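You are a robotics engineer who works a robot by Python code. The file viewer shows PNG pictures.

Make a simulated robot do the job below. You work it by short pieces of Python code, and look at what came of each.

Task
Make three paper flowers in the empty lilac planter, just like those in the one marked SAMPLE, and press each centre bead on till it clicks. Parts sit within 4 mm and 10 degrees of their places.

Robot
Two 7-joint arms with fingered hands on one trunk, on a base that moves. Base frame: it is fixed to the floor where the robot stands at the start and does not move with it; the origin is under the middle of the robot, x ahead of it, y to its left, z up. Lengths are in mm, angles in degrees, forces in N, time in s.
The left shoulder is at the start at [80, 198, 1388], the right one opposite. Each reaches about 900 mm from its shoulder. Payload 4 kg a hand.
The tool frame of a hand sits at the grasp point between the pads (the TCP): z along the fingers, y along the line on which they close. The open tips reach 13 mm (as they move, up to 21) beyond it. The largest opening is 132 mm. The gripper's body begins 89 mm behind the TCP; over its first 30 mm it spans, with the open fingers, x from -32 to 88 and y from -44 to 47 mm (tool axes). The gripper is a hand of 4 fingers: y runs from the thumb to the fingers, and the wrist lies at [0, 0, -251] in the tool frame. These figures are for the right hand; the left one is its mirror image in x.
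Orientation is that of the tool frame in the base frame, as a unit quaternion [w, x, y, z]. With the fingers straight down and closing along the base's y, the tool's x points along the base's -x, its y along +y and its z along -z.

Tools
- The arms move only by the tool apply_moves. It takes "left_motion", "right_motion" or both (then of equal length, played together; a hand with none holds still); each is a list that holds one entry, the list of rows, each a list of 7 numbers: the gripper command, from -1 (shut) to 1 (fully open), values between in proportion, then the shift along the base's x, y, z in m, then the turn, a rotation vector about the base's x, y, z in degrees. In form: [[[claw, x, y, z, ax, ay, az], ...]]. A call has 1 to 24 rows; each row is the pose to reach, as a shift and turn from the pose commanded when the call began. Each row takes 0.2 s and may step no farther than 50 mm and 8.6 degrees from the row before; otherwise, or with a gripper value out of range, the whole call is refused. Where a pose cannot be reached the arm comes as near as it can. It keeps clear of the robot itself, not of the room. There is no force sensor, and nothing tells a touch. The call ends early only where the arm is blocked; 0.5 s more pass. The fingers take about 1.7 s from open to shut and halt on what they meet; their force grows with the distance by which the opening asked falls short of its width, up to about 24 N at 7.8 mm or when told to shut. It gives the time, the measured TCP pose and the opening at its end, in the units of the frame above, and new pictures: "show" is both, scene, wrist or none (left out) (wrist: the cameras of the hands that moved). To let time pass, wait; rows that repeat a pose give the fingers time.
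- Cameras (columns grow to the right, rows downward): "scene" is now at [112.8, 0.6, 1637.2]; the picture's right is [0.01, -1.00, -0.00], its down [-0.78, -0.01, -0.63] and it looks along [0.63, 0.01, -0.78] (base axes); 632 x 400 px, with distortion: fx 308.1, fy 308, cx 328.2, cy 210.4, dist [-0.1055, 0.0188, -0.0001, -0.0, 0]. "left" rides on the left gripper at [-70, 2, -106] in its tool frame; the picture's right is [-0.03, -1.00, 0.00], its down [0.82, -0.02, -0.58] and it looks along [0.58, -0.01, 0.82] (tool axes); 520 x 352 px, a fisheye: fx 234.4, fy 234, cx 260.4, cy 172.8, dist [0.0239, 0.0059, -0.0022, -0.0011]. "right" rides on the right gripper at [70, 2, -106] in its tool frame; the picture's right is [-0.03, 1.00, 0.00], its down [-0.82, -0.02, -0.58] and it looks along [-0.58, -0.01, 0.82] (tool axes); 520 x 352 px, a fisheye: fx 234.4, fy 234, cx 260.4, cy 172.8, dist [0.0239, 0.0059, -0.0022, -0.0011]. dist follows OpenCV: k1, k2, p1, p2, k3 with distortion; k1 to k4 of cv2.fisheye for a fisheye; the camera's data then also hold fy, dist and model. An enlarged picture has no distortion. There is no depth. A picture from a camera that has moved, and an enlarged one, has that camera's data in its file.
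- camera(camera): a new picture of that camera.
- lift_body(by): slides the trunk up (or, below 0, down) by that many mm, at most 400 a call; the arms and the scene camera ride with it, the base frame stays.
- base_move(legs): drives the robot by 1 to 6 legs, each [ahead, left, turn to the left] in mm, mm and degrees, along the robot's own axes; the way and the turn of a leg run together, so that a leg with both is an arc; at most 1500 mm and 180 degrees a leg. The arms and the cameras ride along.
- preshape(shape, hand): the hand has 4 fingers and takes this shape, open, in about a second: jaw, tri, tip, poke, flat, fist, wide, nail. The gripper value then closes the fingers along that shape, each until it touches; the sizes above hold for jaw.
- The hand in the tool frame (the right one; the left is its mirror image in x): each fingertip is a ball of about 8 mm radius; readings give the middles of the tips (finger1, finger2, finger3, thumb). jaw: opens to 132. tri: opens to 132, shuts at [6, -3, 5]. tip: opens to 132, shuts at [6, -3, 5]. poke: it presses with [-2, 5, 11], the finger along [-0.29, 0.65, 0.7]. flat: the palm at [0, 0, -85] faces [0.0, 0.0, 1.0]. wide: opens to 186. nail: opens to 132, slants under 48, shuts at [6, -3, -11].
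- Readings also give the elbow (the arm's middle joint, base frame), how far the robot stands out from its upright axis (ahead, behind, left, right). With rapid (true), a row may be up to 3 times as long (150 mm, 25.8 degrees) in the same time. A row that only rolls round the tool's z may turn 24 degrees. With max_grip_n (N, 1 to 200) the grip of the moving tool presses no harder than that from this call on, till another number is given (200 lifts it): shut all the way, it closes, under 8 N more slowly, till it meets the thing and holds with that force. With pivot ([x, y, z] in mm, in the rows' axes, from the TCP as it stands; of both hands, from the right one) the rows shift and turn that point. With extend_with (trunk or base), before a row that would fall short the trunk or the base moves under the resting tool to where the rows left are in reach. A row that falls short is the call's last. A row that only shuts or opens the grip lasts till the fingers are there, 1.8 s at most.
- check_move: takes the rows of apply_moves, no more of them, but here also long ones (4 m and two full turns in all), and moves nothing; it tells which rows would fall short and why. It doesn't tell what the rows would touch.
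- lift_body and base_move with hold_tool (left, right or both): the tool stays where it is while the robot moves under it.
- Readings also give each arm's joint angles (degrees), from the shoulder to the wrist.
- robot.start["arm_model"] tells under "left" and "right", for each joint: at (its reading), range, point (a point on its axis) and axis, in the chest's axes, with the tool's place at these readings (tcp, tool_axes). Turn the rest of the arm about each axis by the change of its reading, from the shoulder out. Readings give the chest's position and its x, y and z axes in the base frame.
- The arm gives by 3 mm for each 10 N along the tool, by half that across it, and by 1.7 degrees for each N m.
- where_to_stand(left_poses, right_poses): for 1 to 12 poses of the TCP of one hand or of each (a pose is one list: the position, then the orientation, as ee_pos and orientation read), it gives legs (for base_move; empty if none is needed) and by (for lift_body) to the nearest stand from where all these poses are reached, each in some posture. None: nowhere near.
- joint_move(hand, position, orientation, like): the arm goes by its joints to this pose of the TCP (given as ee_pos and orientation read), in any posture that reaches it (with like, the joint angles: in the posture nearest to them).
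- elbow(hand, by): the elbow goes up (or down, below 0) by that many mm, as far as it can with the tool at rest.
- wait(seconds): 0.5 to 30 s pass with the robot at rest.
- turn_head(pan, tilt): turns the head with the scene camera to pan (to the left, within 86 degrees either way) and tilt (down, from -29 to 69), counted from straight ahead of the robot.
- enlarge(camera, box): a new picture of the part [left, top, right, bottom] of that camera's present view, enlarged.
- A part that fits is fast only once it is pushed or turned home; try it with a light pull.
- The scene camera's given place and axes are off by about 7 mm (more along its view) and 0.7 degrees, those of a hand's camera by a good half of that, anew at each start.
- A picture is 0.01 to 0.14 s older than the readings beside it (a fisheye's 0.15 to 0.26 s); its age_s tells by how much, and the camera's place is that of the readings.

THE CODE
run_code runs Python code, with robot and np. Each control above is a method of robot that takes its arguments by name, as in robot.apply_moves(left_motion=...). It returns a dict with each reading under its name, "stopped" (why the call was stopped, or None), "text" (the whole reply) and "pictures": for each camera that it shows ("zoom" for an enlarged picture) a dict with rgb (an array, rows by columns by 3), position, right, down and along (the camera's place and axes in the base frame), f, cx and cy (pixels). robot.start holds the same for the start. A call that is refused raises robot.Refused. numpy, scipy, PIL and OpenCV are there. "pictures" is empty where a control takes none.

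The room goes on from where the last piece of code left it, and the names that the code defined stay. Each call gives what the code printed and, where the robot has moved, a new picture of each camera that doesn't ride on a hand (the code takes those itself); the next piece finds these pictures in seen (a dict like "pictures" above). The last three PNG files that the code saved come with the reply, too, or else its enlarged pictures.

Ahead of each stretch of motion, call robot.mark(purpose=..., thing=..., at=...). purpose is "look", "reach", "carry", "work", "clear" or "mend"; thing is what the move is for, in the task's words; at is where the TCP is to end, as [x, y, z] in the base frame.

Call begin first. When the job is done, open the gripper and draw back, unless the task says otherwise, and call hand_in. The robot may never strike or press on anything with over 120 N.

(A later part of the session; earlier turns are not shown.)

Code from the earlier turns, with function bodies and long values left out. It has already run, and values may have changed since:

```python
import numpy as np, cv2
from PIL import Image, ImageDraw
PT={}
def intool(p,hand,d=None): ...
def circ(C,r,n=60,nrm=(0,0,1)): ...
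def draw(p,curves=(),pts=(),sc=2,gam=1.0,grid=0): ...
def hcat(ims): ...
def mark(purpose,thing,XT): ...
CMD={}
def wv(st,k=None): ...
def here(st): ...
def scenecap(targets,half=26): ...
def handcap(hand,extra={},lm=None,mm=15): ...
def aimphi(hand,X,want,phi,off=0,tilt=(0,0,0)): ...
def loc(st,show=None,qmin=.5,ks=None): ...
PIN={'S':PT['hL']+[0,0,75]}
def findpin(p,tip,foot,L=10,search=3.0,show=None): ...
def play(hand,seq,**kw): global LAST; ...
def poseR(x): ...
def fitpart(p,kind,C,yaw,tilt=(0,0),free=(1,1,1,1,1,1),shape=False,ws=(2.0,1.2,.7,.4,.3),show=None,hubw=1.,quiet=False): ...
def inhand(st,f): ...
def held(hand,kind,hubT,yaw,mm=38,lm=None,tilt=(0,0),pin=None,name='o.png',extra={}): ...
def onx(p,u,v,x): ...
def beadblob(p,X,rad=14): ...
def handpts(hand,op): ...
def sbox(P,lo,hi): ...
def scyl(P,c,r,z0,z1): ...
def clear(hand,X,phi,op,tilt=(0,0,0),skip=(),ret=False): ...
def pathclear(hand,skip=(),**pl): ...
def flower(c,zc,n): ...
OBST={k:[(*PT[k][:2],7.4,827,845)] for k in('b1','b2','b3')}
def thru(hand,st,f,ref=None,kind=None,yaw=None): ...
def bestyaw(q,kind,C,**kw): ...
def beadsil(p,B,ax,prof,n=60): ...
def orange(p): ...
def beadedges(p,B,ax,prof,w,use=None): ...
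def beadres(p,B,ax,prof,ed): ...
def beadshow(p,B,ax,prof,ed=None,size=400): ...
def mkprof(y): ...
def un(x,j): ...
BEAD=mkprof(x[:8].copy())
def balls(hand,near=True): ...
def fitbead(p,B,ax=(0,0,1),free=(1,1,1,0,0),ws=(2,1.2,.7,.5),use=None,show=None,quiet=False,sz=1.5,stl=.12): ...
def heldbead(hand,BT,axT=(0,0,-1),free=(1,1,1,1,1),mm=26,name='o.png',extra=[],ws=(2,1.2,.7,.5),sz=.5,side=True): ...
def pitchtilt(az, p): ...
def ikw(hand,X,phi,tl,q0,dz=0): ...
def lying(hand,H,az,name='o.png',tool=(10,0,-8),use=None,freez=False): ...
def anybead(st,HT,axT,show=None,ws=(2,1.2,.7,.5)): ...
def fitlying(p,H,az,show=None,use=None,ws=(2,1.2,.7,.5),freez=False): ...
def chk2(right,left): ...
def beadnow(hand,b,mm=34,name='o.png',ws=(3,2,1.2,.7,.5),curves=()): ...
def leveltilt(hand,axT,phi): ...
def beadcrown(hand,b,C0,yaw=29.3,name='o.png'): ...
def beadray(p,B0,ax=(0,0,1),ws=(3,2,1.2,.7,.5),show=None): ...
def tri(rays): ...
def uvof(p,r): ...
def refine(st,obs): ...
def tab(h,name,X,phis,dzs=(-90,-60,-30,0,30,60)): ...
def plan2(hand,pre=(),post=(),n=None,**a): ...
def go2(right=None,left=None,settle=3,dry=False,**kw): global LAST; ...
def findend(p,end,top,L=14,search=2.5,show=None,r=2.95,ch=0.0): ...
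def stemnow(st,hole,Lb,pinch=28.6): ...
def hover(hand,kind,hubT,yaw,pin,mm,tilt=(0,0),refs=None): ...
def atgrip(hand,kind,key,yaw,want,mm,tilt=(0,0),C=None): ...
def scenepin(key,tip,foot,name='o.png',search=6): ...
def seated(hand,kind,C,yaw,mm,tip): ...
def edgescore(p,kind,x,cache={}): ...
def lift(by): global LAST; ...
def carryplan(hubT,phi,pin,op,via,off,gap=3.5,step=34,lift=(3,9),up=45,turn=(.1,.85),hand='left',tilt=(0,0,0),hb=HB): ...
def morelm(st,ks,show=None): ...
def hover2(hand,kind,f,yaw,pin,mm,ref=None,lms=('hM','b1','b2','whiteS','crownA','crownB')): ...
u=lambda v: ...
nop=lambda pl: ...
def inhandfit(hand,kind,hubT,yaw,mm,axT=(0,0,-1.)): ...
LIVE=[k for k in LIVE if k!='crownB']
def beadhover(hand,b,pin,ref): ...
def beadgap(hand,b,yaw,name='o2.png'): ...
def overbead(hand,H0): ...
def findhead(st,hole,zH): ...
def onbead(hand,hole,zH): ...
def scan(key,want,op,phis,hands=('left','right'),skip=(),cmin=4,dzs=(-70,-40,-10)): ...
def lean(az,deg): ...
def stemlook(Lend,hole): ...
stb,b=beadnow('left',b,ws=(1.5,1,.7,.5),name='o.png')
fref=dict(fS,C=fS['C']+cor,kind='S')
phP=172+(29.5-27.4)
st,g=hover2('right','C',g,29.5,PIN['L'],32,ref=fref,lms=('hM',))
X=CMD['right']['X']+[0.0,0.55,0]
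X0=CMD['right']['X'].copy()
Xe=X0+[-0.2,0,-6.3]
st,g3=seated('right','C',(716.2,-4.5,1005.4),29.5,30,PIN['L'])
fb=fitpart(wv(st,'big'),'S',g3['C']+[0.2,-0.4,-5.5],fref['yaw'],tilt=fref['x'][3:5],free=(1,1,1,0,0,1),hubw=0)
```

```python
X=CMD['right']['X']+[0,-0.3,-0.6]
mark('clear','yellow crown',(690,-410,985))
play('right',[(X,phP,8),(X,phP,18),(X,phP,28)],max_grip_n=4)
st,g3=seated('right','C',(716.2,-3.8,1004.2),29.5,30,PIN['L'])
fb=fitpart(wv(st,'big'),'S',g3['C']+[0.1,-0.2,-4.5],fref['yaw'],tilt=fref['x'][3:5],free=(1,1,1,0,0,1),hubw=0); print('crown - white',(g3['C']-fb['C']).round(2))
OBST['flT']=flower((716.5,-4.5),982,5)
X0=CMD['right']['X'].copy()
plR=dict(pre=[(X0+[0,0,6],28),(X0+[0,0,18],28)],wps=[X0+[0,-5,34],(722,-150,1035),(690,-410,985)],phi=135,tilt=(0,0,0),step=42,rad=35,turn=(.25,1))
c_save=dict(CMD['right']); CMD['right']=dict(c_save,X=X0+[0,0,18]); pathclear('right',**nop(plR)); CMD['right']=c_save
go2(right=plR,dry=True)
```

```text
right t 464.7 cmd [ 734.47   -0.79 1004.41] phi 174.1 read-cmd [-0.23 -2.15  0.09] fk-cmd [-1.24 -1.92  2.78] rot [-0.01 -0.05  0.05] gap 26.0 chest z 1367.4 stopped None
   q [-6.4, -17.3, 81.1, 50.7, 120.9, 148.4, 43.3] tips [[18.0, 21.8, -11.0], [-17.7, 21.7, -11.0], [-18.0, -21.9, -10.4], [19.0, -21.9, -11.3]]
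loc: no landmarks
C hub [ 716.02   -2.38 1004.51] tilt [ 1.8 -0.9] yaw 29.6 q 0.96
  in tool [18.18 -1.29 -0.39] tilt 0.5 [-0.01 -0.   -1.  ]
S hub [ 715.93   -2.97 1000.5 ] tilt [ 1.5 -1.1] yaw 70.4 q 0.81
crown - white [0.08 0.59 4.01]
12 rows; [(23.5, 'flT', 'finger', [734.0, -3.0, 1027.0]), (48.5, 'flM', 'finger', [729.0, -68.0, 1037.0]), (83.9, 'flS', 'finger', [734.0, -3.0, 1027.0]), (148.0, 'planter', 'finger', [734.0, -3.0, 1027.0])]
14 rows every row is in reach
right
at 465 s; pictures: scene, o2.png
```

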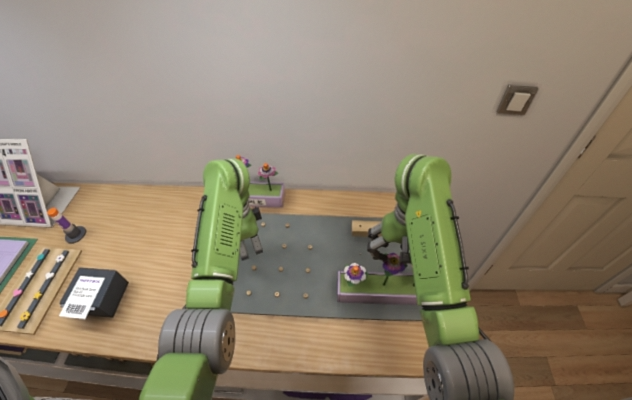

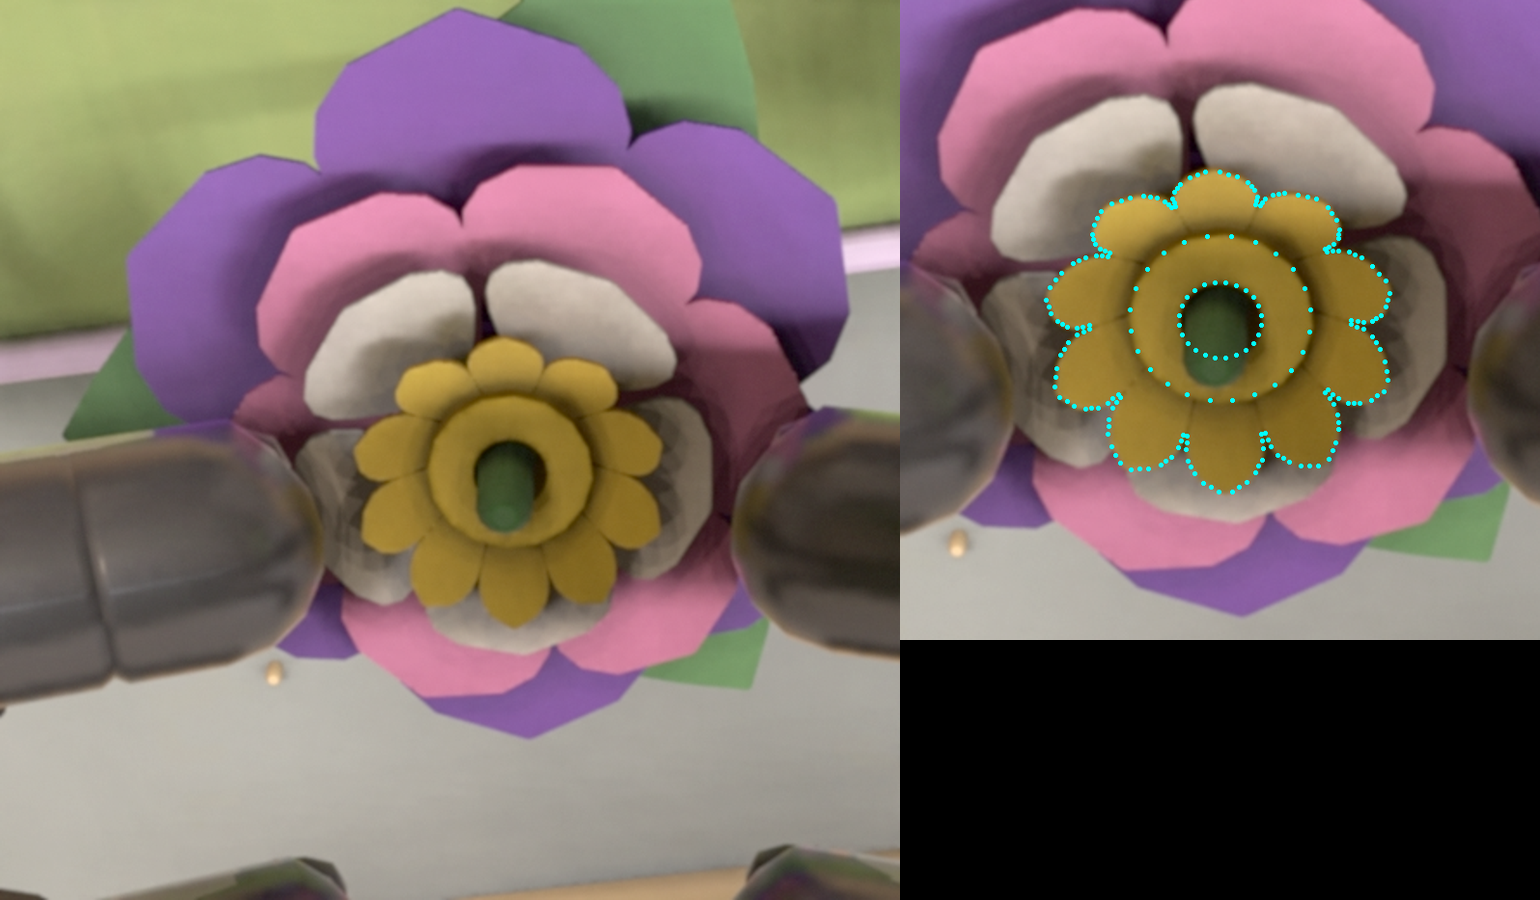

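```python
plR.update(op=132,opspan=(.3,1))
go2(right=plR,settle=1)
def scene_hM(extra):
    s=scenecap({**extra,'hM':PT['hM'],'bM':(718.75,-80.58,985,16),'bS':(719.55,80.16,955,16)},22); s=loc(s,ks=['hM'])
    out={}
    for k,B0,zH in(('bS',(719.55,80.16,945.4),957.4),('bM',(718.75,-80.58,975.4),987.4)):
        o,d,n=beadray(wv(s,k),B0); out[k]=o+d*(zH-o[2])/d[2]; print(k,out[k].round(2),n)
    return s
s3=scene_hM({'p':(716,-4.5,1004,20),'f':(716,-4.5,995,42)}); sh=[]
r_,Xp=findpin(wv(s3,'p'),PIN['L'],(719.1,0,877),L=6,show=sh); PIN['L']=Xp.copy()
fref=fitpart(wv(s3,'p'),'C',Xp-[0,0,7.4],29.6,tilt=(1.8,-1.2),free=(1,1,0,0,0,1),show=sh); fref['kind']='C'
hcat([draw(wv(s3,'f'),sc=2,gam=.7).resize((1000,627))]+[i.resize((450,450)) for i in sh]).save('o.png')
stb,b=beadnow('left',b,ws=(1.5,1,.7,.5),name='o2.png')
```

```text
right t 468.9 cmd [ 690. -410.  985.] phi 135 read-cmd [ 1.33 -1.3   1.1 ] fk-cmd [-0.49 -2.08 -1.04] rot [0.2  0.3  0.12] gap 131.4 chest z 1361.8 stopped None
   q [44.4, 12.4, 57.4, 38.7, 126.4, 139.5, 37.9] tips [[18.4, 74.1, 4.6], [-18.2, 73.6, 4.9], [-17.8, -73.8, 5.5], [18.0, -74.6, 5.0]]
loc scene ['hM'] dropped [] d [ 0.14  0.15  0.01  0.01 -0.01  0.01] maxres 0.0
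bS [719.57  80.3  957.4 ] 30
bM [718.74 -80.26 987.4 ] 36
pin [ 714.8    -3.99 1011.7 ] q 0.88 dr 0.01
C hub [ 715.2    -3.65 1004.3 ] tilt [ 1.8 -1.2] yaw 29.8 q 0.94
loc: no landmarks
  tool: head [-17.77   0.35 -11.65] bottom [-17.87   0.15   0.35] axis [ 0.01  0.02 -1.  ] n 37 rms 0.02
  world bottom [780.91 373.22 929.39] tilt [-0.8 -0.7]
at 469 s; pictures: scene, o.png, o2.png
```

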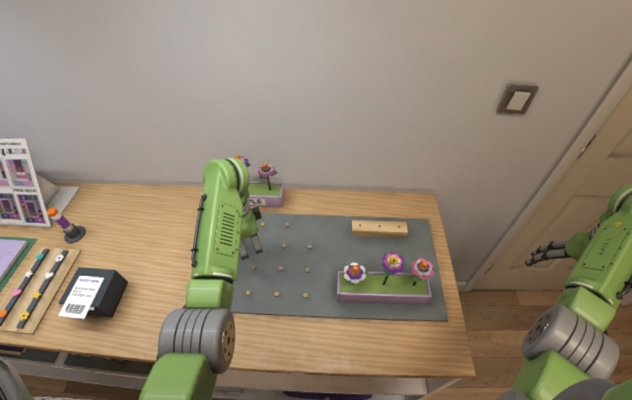

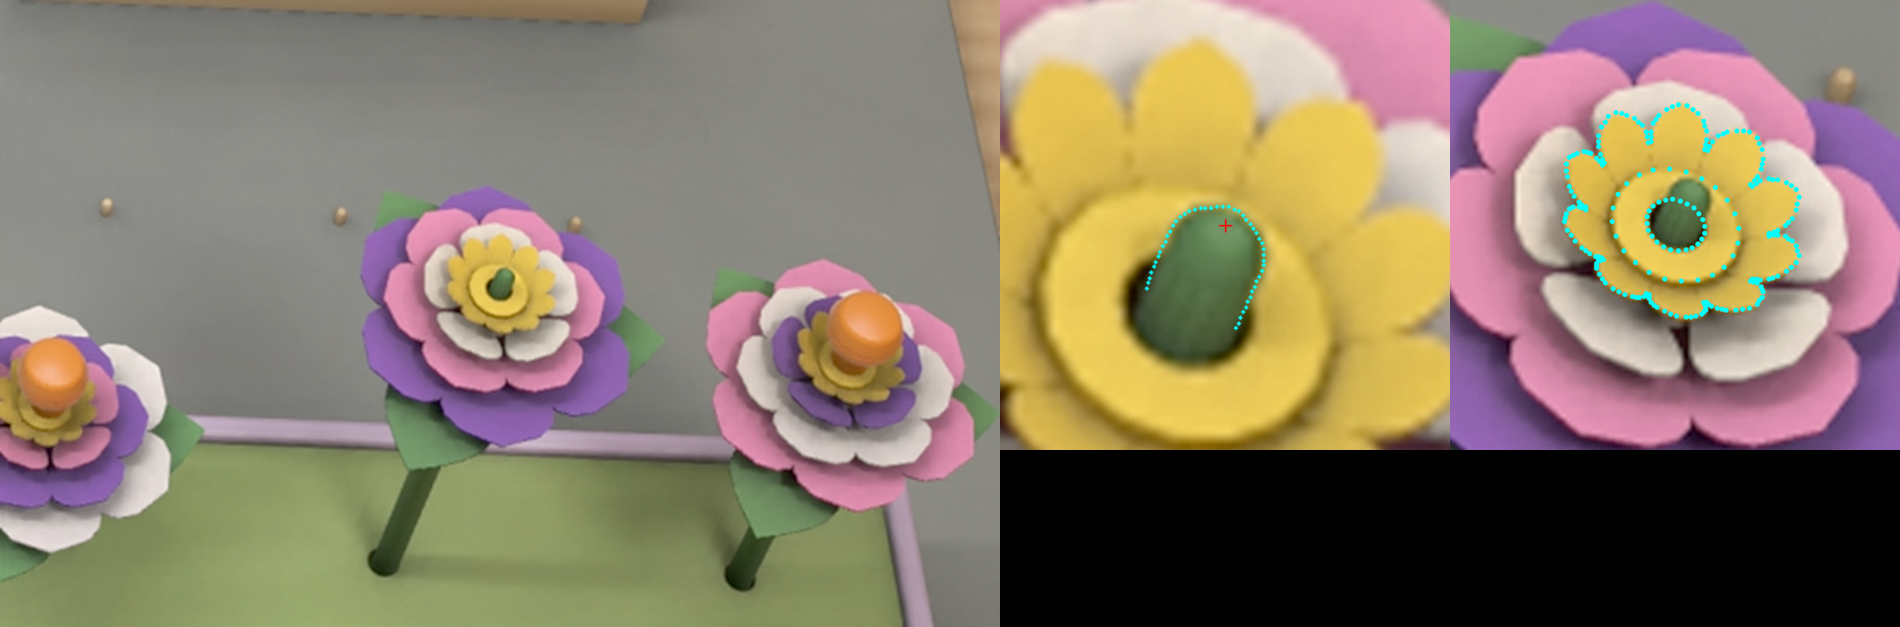

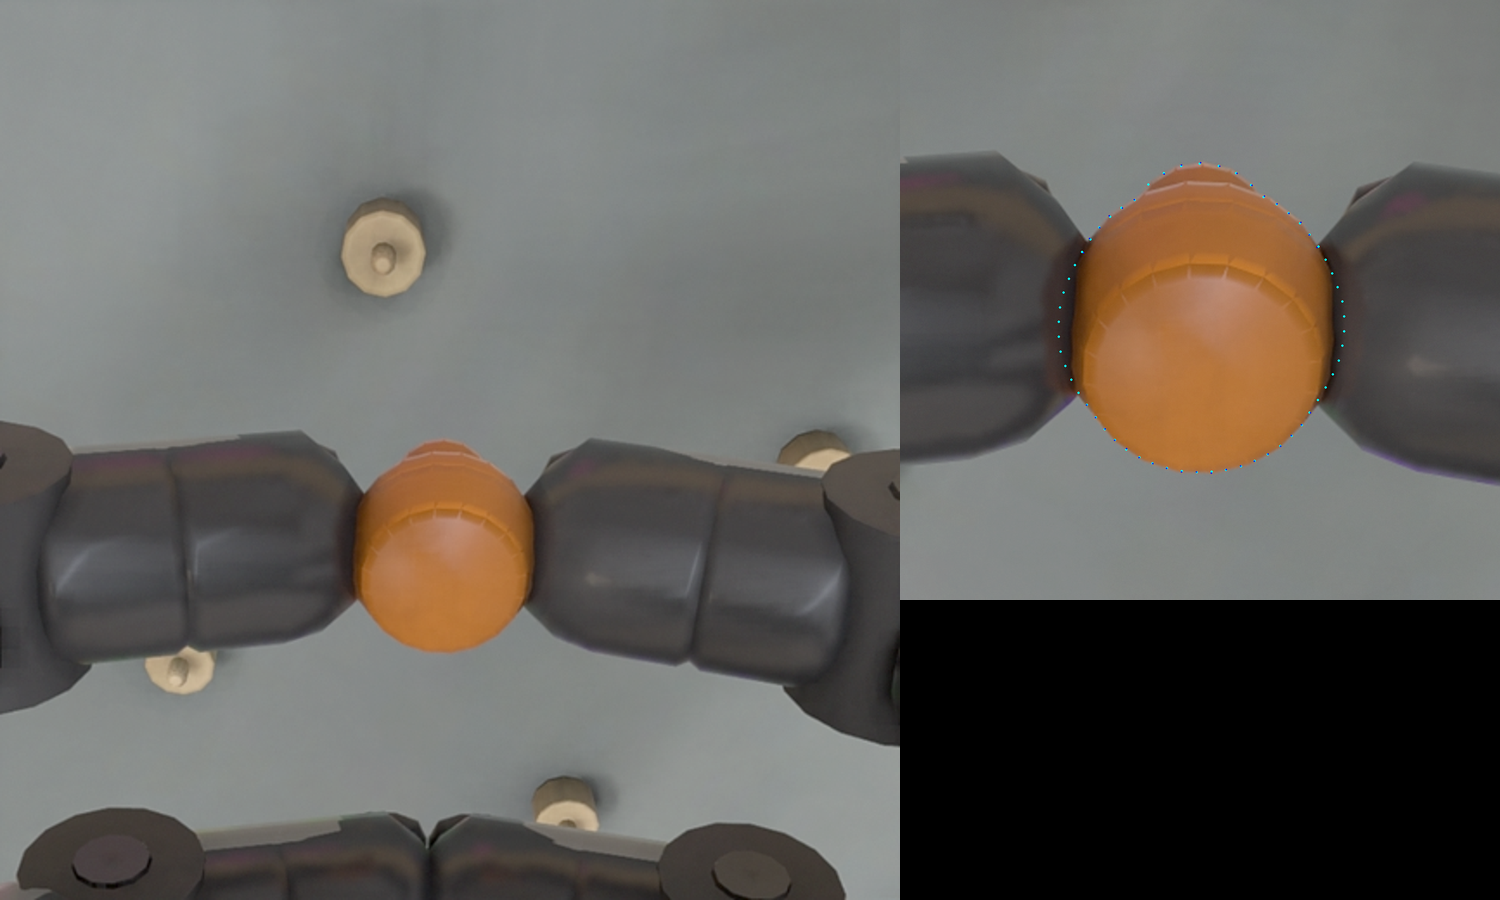

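```python
OBST['flT']=flower((715.3,-3.7),982,5)
offL2=np.array([-1.3,1.3,1.0])
Xv=aimphi('left',PIN['L']+[0,0,3.5],b['B'],115,offL2); print(Xv)
plL=dict(wps=[(778,230,1010),(735,50,1042),Xv+[0,0,22],Xv+[0,0,5]],post=[(Xv+[0,0,1.5],0),(Xv,0)],phi=115,step=34,rad=40)
pathclear('left',**nop(plL)); go2(left=plL,dry=True)
mark('carry','centre bead',Xv-[0,0,10])
go2(left=plL,settle=4)
st,b=beadhover('left',b,PIN['L'],fref)
```

```text
[ 723.79  -21.42 1014.55]
15 rows; [(12.7, 'flT', 'finger', [724.0, -21.0, 1020.0]), (43.1, 'flM', 'finger', [724.0, -21.0, 1020.0]), (76.7, 'flS', 'finger', [750.0, 114.0, 1031.0]), (96.0, 'peg4', 'finger', [790.0, 352.0, 932.0])]
17 rows every row is in reach
left 
left t 474.3 cmd [ 723.79  -21.42 1014.55] phi 115 read-cmd [-2.12  2.3   0.45] fk-cmd [-2.83  2.85  2.36] rot [-0.1   0.05 -0.1 ] gap 4.4 chest z 1364.2 stopped None
   q [-41.7, 25.6, 41.1, 47.0, 118.6, 149.5, 4.1] tips [[-18.3, 12.7, -11.1], [18.6, 5.5, -11.3], [18.2, -6.3, -10.4], [-19.0, -12.6, -11.7]]
loc: no landmarks
[]
d [0. 0. 0. 0. 0. 0.] res []
true-cmd [-2.12  2.3   0.45]
  tool: head [-18.15   0.15 -13.17] bottom [-18.33   0.16  -1.17] axis [ 0.01 -0.   -1.  ] n 33 rms 0.09
C hub [ 715.35   -2.61 1004.3 ] tilt [ 1.8 -1.2] yaw 29.8 q 0.71
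  bead bottom [ 713.8    -2.56 1016.16] pin - bottom: landmarks [ 1.   -1.43 -4.46] crown [ 1.14 -0.38 -4.46]
at 474 s; pictures: scene, o2.png
```

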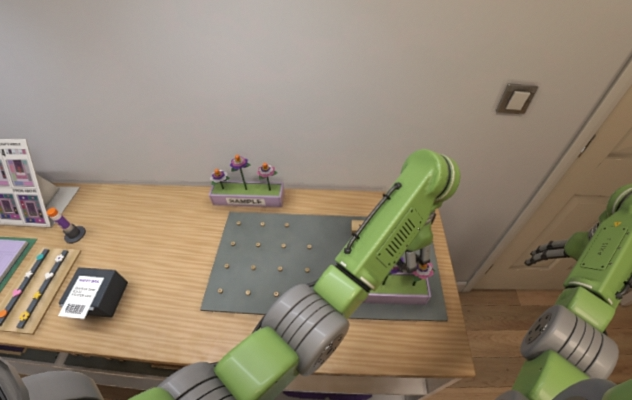

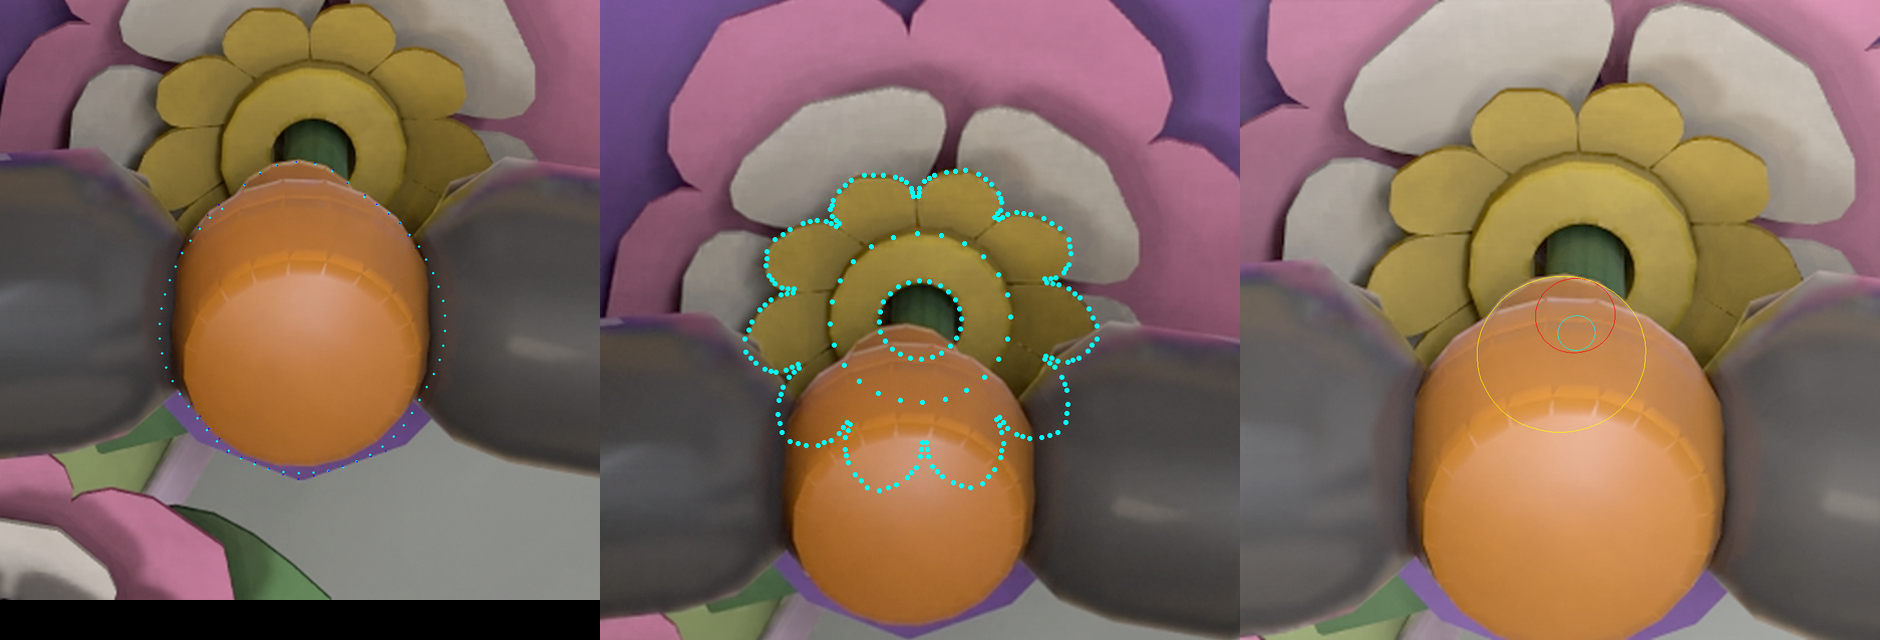

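```python
b0=dict(B=np.array([-17.87,0.15,0.35]),H=np.array([-17.77,0.35,-11.65])); b0['ax']=(b0['H']-b0['B'])/np.linalg.norm(b0['H']-b0['B'])
def beadrel(st,b0,C0,name='o2.png',zfree=True):
    P,R=here(st); Bw=P+R@b0['B']; sh=[beadshow(intool(st['z']['bead'],'left'),b0['B'],b0['ax'],BEAD,None,600)]
    fb=fitpart(wv(st,'big'),'C',C0,fref['yaw'],tilt=fref['x'][3:5],free=(1,1,0,0,0,0),hubw=.5,ws=(1.5,1,.7,.4,.3)); pn=PIN['L']+fb['C']-fref['C']; print(' z fixed: pin - bottom',(pn-Bw).round(2))
    fb=fitpart(wv(st,'big'),'C',fb['C'],fref['yaw'],tilt=fref['x'][3:5],free=(1,1,1,0,0,0),hubw=.5,show=sh,ws=(.5,.4,.3)); pn2=PIN['L']+fb['C']-fref['C']; print(' z free: pin - bottom',(pn2-Bw).round(2),'crown',fb['C'].round(2),'bottom',Bw.round(2))
    hcat(sh+[draw(wv(st,'j'),[circ(pn2,.9),circ(pn2-[0,0,2],1.95),circ(Bw,3.92)],sc=2,gam=.6).resize((640,640),Image.LANCZOS)]).save(name); return fb
fb=beadrel(st,b0,fref['C'])
```

```text
C hub [ 715.35   -2.61 1004.3 ] tilt [ 1.8 -1.2] yaw 29.8 q 0.71
 z fixed: pin - bottom [ 0.94  0.03 -2.93]
C hub [ 715.32   -2.57 1004.44] tilt [ 1.8 -1.2] yaw 29.8 q 0.73
 z free: pin - bottom [ 0.92  0.07 -2.79] crown [ 715.32   -2.57 1004.44] bottom [ 714.01   -2.98 1014.63]
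at 474 s; pictures: o2.png
```

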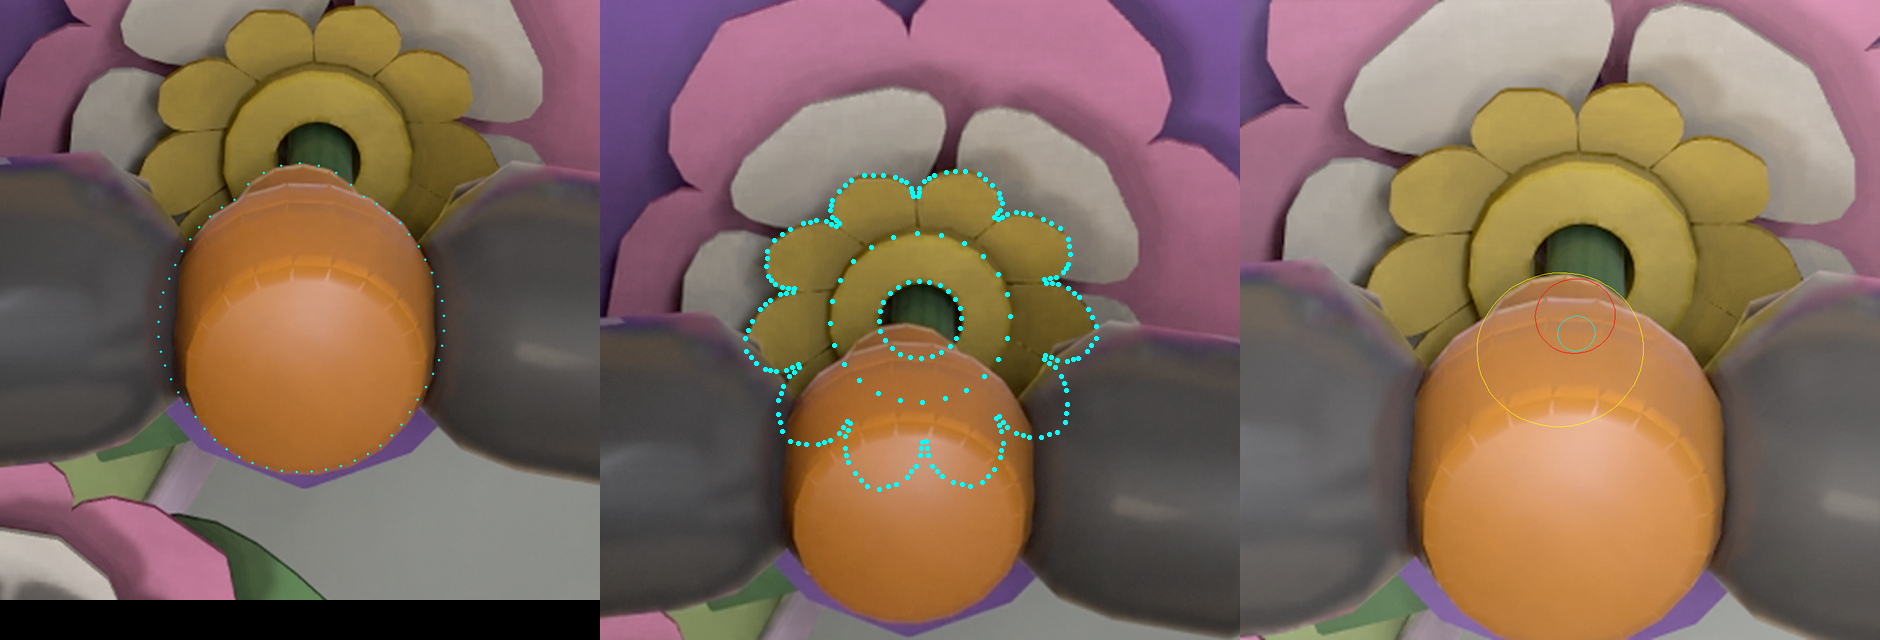

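```python
X=CMD['left']['X']+[0.7,0.1,-1.3]
play('left',[(X,115,0)]*3)
def beadcap():
    return handcap('left',{'big':(*(b0['B']+[0,0,6]),30),'bead':(*(b0['H']-2*b0['ax']),16),'j':(*(b0['B']+[0,0,3]),10)},lm=LIVE)
st=beadcap(); fb=beadrel(st,b0,fb['C'])
```

```text
left t 475.0 cmd [ 724.49  -21.32 1013.25] phi 115 read-cmd [-1.55  0.7   0.05] fk-cmd [-2.36  2.73  3.17] rot [-0.1   0.05 -0.1 ] gap 4.4 chest z 1364.2 stopped None
   q [-41.6, 25.9, 40.7, 47.0, 118.8, 149.3, 4.3] tips [[-18.3, 12.7, -11.1], [18.6, 5.5, -11.3], [18.2, -6.3, -10.4], [-19.0, -12.6, -11.7]]
loc: no landmarks
C hub [ 716.35   -2.6  1004.44] tilt [ 1.8 -1.2] yaw 29.8 q 0.7
 z fixed: pin - bottom [ 0.67  1.54 -1.09]
C hub [ 716.3    -2.48 1004.78] tilt [ 1.8 -1.2] yaw 29.8 q 0.7
 z free: pin - bottom [ 0.62  1.67 -0.75] crown [ 716.3    -2.48 1004.78] bottom [ 715.28   -4.48 1012.93]
at 475 s; pictures: scene, o2.png
```

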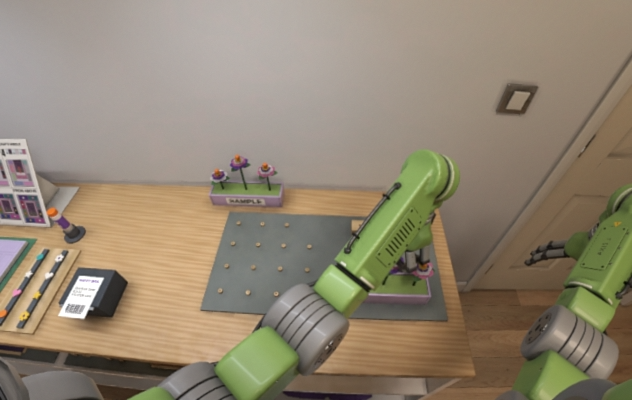

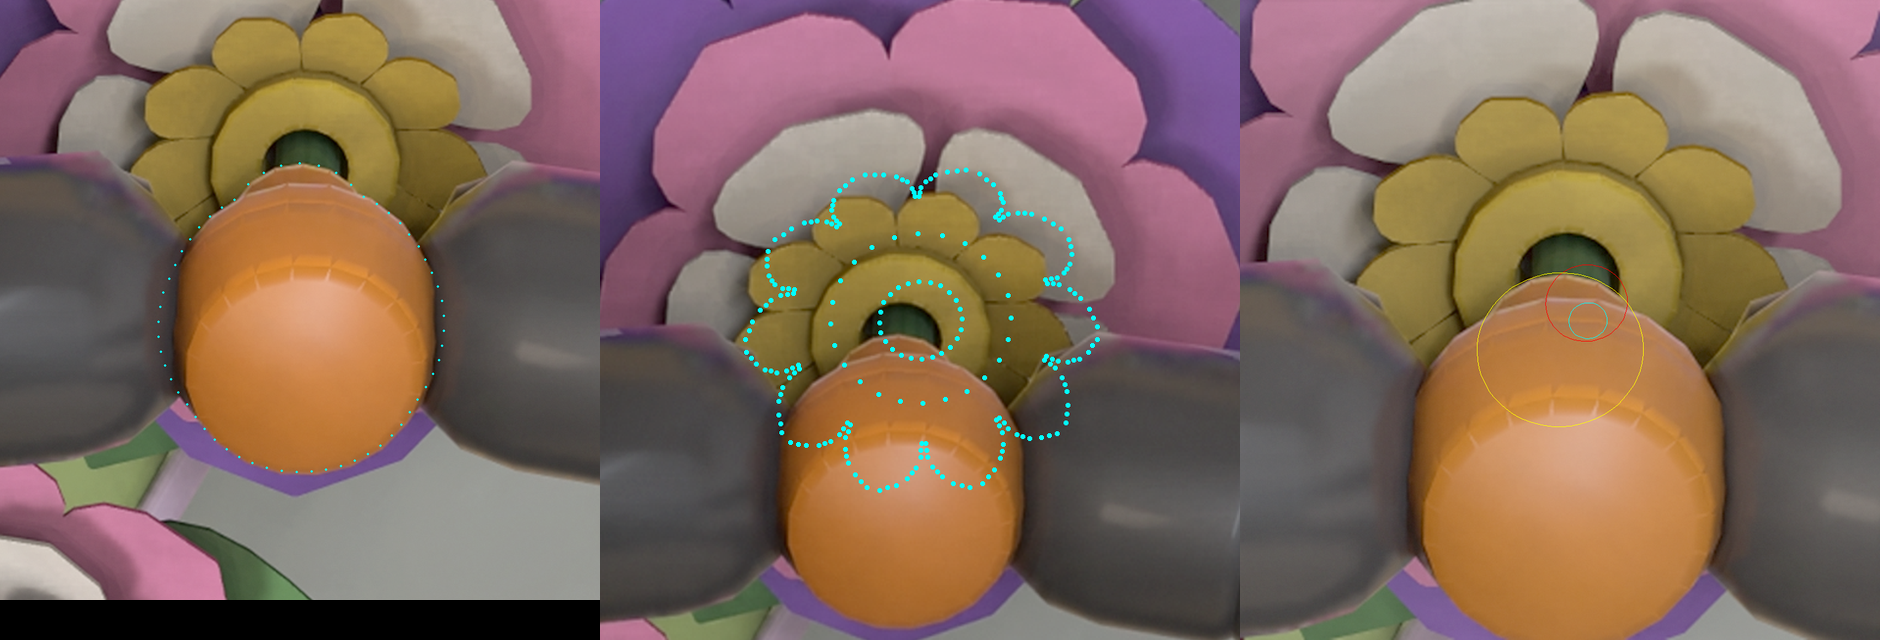

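```python
P,R=here(st); Bw=P+R@b0['B']
fb=beadrel(st,b0,Bw+[0.6,0.3,-8.9])
```

```text
C hub [ 715.91   -4.43 1004.03] tilt [ 1.8 -1.2] yaw 29.8 q 0.77
 z fixed: pin - bottom [ 0.23 -0.28 -1.5 ]
C hub [ 716.03   -4.65 1003.39] tilt [ 1.8 -1.2] yaw 29.8 q 0.75
 z free: pin - bottom [ 0.35 -0.51 -2.14] crown [ 716.03   -4.65 1003.39] bottom [ 715.28   -4.48 1012.93]
at 475 s; pictures: o2.png
```

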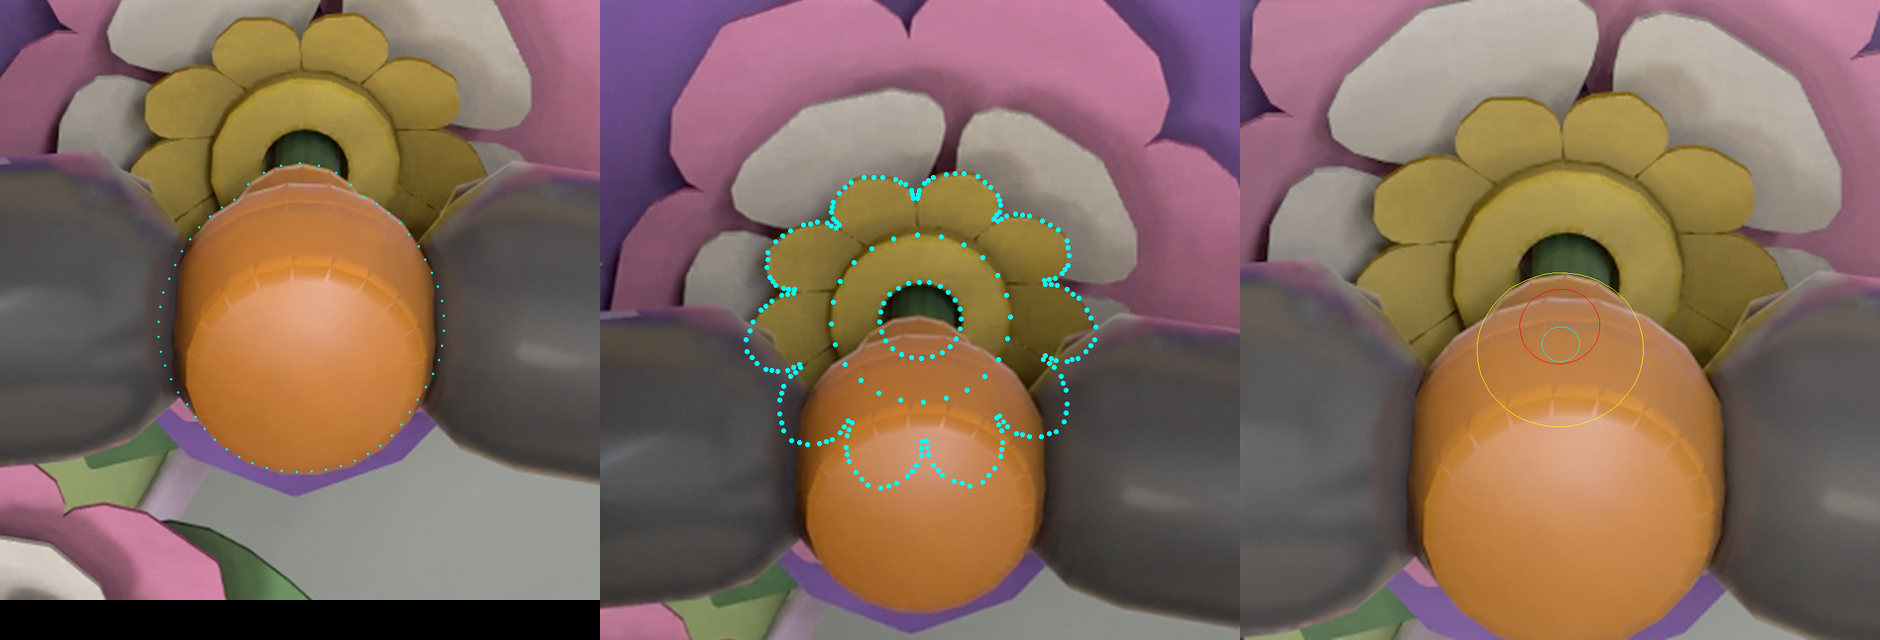

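```python
X=CMD['left']['X']+[0.3,-0.25,0]
play('left',[(X+[0,0,d],115,0) for d in(-0.6,-1.8,-3.3,-4.8,-4.8)])
st=beadcap(); P,R=here(st); Bw=P+R@b0['B']; fb=beadrel(st,b0,Bw+[0.3,0.2,-4.3])
```

```text
left t 476.1 cmd [ 724.79  -21.57 1008.45] phi 115 read-cmd [-2.57  1.99  1.35] fk-cmd [-2.75  2.72  2.59] rot [-0.1   0.05 -0.1 ] gap 4.4 chest z 1364.2 stopped None
   q [-41.6, 26.0, 39.6, 47.5, 119.7, 148.3, 5.0] tips [[-18.3, 12.7, -11.1], [18.6, 5.5, -11.3], [18.2, -6.3, -10.4], [-19.0, -12.6, -11.7]]
loc: no landmarks
C hub [ 714.32   -2.21 1005.13] tilt [ 1.8 -1.2] yaw 29.8 q 0.79
 z fixed: pin - bottom [-0.64  0.89  3.1 ]
C hub [ 714.56   -2.62 1003.88] tilt [ 1.8 -1.2] yaw 29.8 q 0.76
 z free: pin - bottom [-0.4   0.48  1.85] crown [ 714.56   -2.62 1003.88] bottom [ 714.56   -3.44 1009.43]
at 476 s; pictures: scene, o2.png
```

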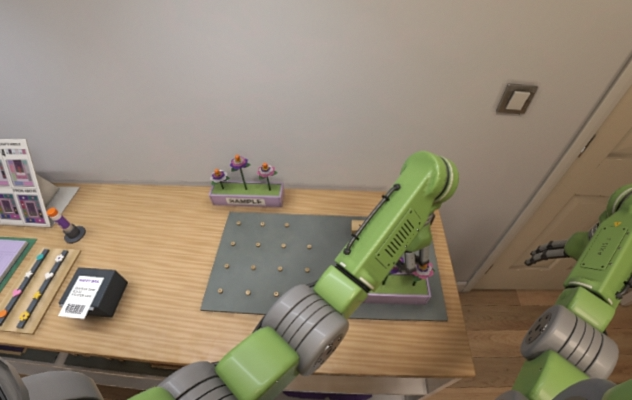

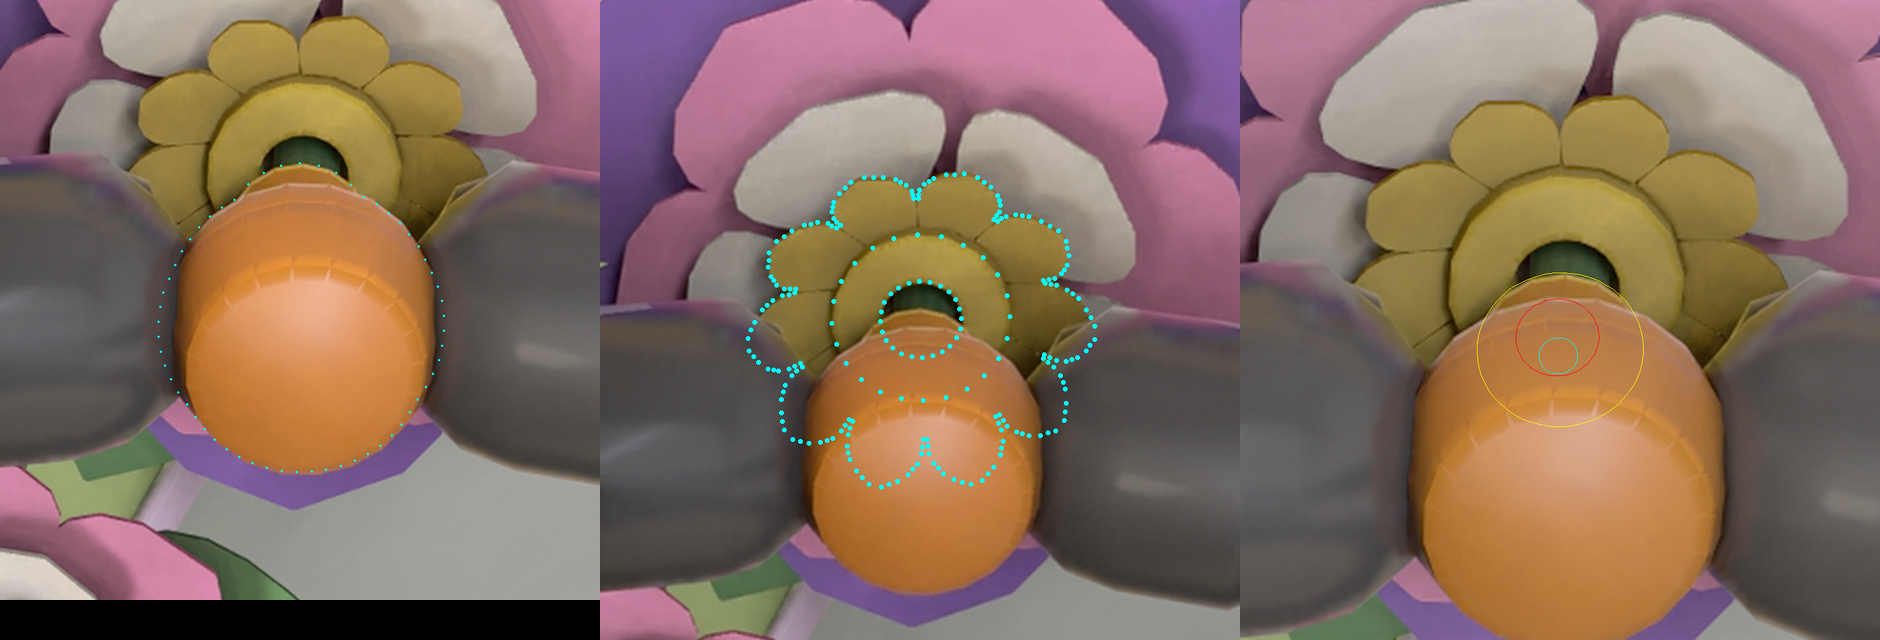

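```python
X0=CMD['left']['X'].copy(); s=np.array([3.8,4.3,0])
mark('work','centre bead',X0+s+[0,0,-8.4])
play('left',[(X0+s*.05+[0,0,-1.5],115,0),(X0+s*.35+[0,0,-3.0],115,0),(X0+s*.7+[0,0,-4.2],115,0),(X0+s+[0,0,-5.6],115,0),(X0+s+[0,0,-7.2],115,0),(X0+s+[0,0,-8.6],115,0),(X0+s+[0,0,-8.6],115,0)],max_grip_n=9)
st,bb=beadgap('left',dict(b0),29.8)
```

```text
left t 477.6 cmd [728.59 -17.27 999.85] phi 115 read-cmd [-1.78  1.95  5.35] fk-cmd [-2.97  1.57  4.61] rot [ 0.06 -0.15  0.06] gap 4.2 chest z 1364.2 stopped None
   q [-41.0, 26.2, 38.2, 48.0, 120.7, 146.9, 5.5] tips [[-18.1, 12.7, -11.8], [18.6, 5.5, -11.3], [18.2, -6.3, -10.4], [-19.2, -12.0, -12.9]]
loc: no landmarks
[]
d [0. 0. 0. 0. 0. 0.] res []
true-cmd [-1.78  1.95  5.35]
  tool: head [-17.27   0.07 -12.39] bottom [-17.29   0.1   -0.39] axis [ 0. -0. -1.] n 25 rms 0.06
C hub [ 718.85    0.9  1004.58] tilt [0.  0.1] yaw 29.8 q 0.71
  bead bottom [ 719.41    0.3  1005.58] gap to crown if concentric 2.77 [0.08, 0.08]
at 478 s; pictures: scene, o2.png
```

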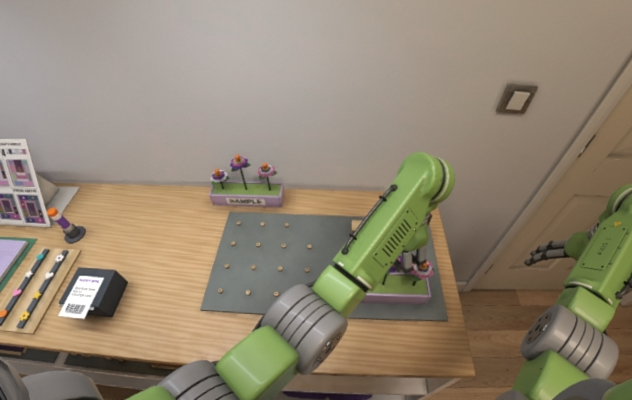

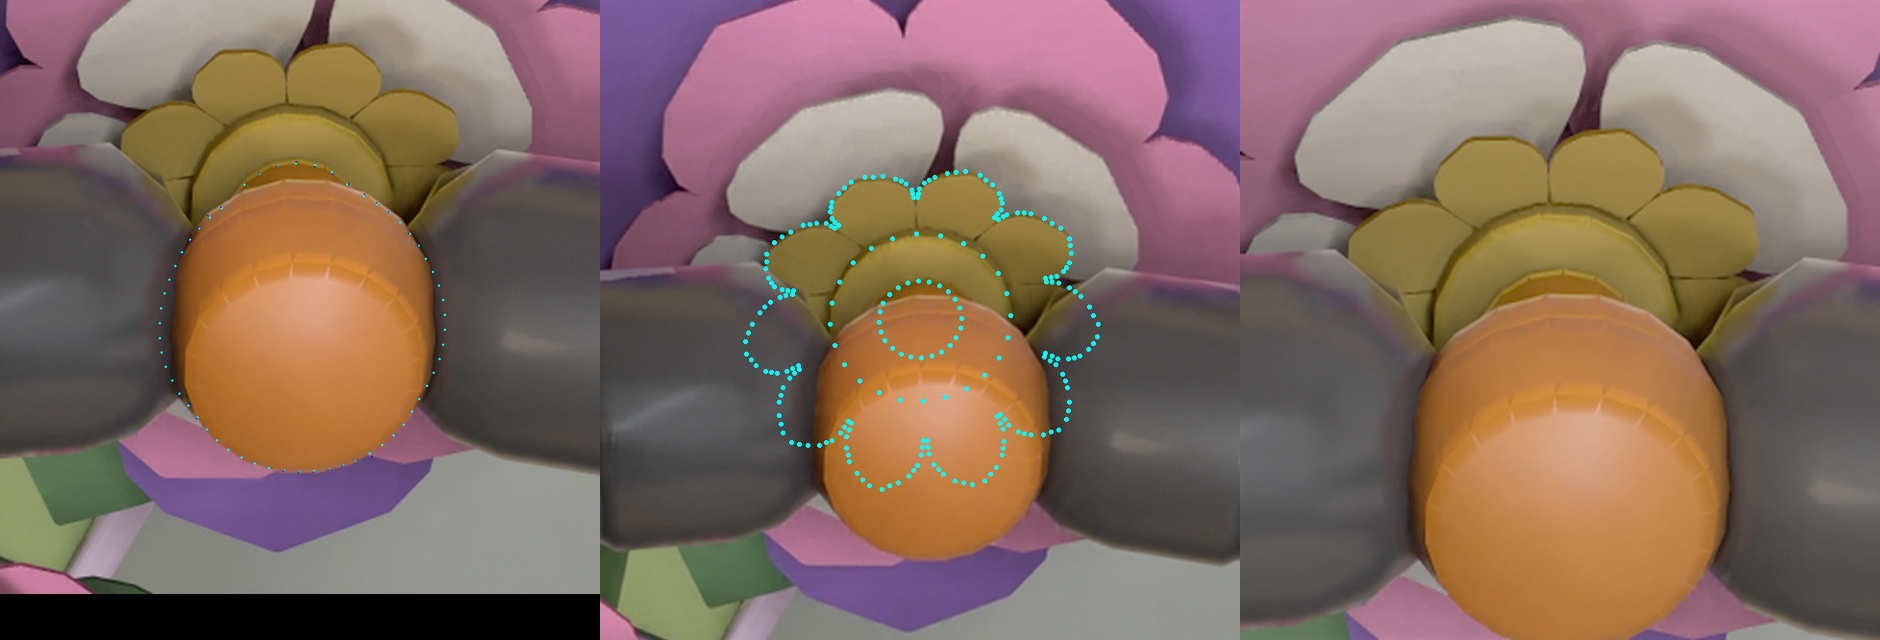

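```python
X0=CMD['left']['X'].copy(); stA=st
fA=fitpart(wv(stA,'big'),'C',(718.85,0.9,1004.58),29.8,free=(1,1,1,0,0,0),hubw=.3,ws=(.5,.4,.3)); hA=inhand(stA,fA)
play('left',[(X0+[0,0,d],115,0) for d in(2.5,4.8,6.4,6.4)],max_grip_n=6)
st,bb2=beadgap('left',dict(bb),29.8,name='o.png')
P,R=here(st); fB=fitpart(wv(st,'big'),'C',P+R@hA,29.8,free=(1,1,1,0,0,0),hubw=.3,ws=(1,.5,.4,.3)); hB=inhand(st,fB)
hcat([draw(wv(s_,'big'),sc=2,gam=.7).resize((800,800),Image.LANCZOS) for s_ in(stA,st)]).save('o2.png')
```

```text
C hub [ 718.96    0.73 1003.99] tilt [0. 0.] yaw 29.8 q 0.72
  in tool [-17.87   0.33   1.2 ] tilt 0.1 [ 0. -0. -1.]
left t 478.5 cmd [ 728.59  -17.27 1006.25] phi 115 read-cmd [-2.59  1.51  1.25] fk-cmd [-3.48  2.1   0.94] rot [-0.05 -0.1  -0.1 ] gap 3.0 chest z 1362.6 stopped None
   q [-41.0, 26.0, 39.2, 47.7, 120.1, 147.8, 4.8] tips [[-17.7, 13.4, -11.5], [18.6, 5.5, -11.3], [18.2, -6.3, -10.4], [-18.6, -12.3, -10.5]]
loc: no landmarks
[]
d [0. 0. 0. 0. 0. 0.] res []
true-cmd [-2.59  1.51  1.25]
  tool: head [-17.52   0.23 -11.66] bottom [-17.42   0.17   0.34] axis [-0.01  0.01 -1.  ] n 27 rms 0.03
C hub [ 717.9     0.47 1006.15] tilt [-0.3 -0.5] yaw 29.8 q 0.74
  bead bottom [ 718.51   -0.05 1007.15] gap to crown if concentric 2.72 [0.14, 0.14]
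C hub [ 718.01    0.27 1005.37] tilt [0. 0.] yaw 29.8 q 0.71
  in tool [-17.92   0.49   2.11] tilt 0.1 [ 0. -0. -1.]
at 479 s; pictures: scene, o.png, o2.png
```

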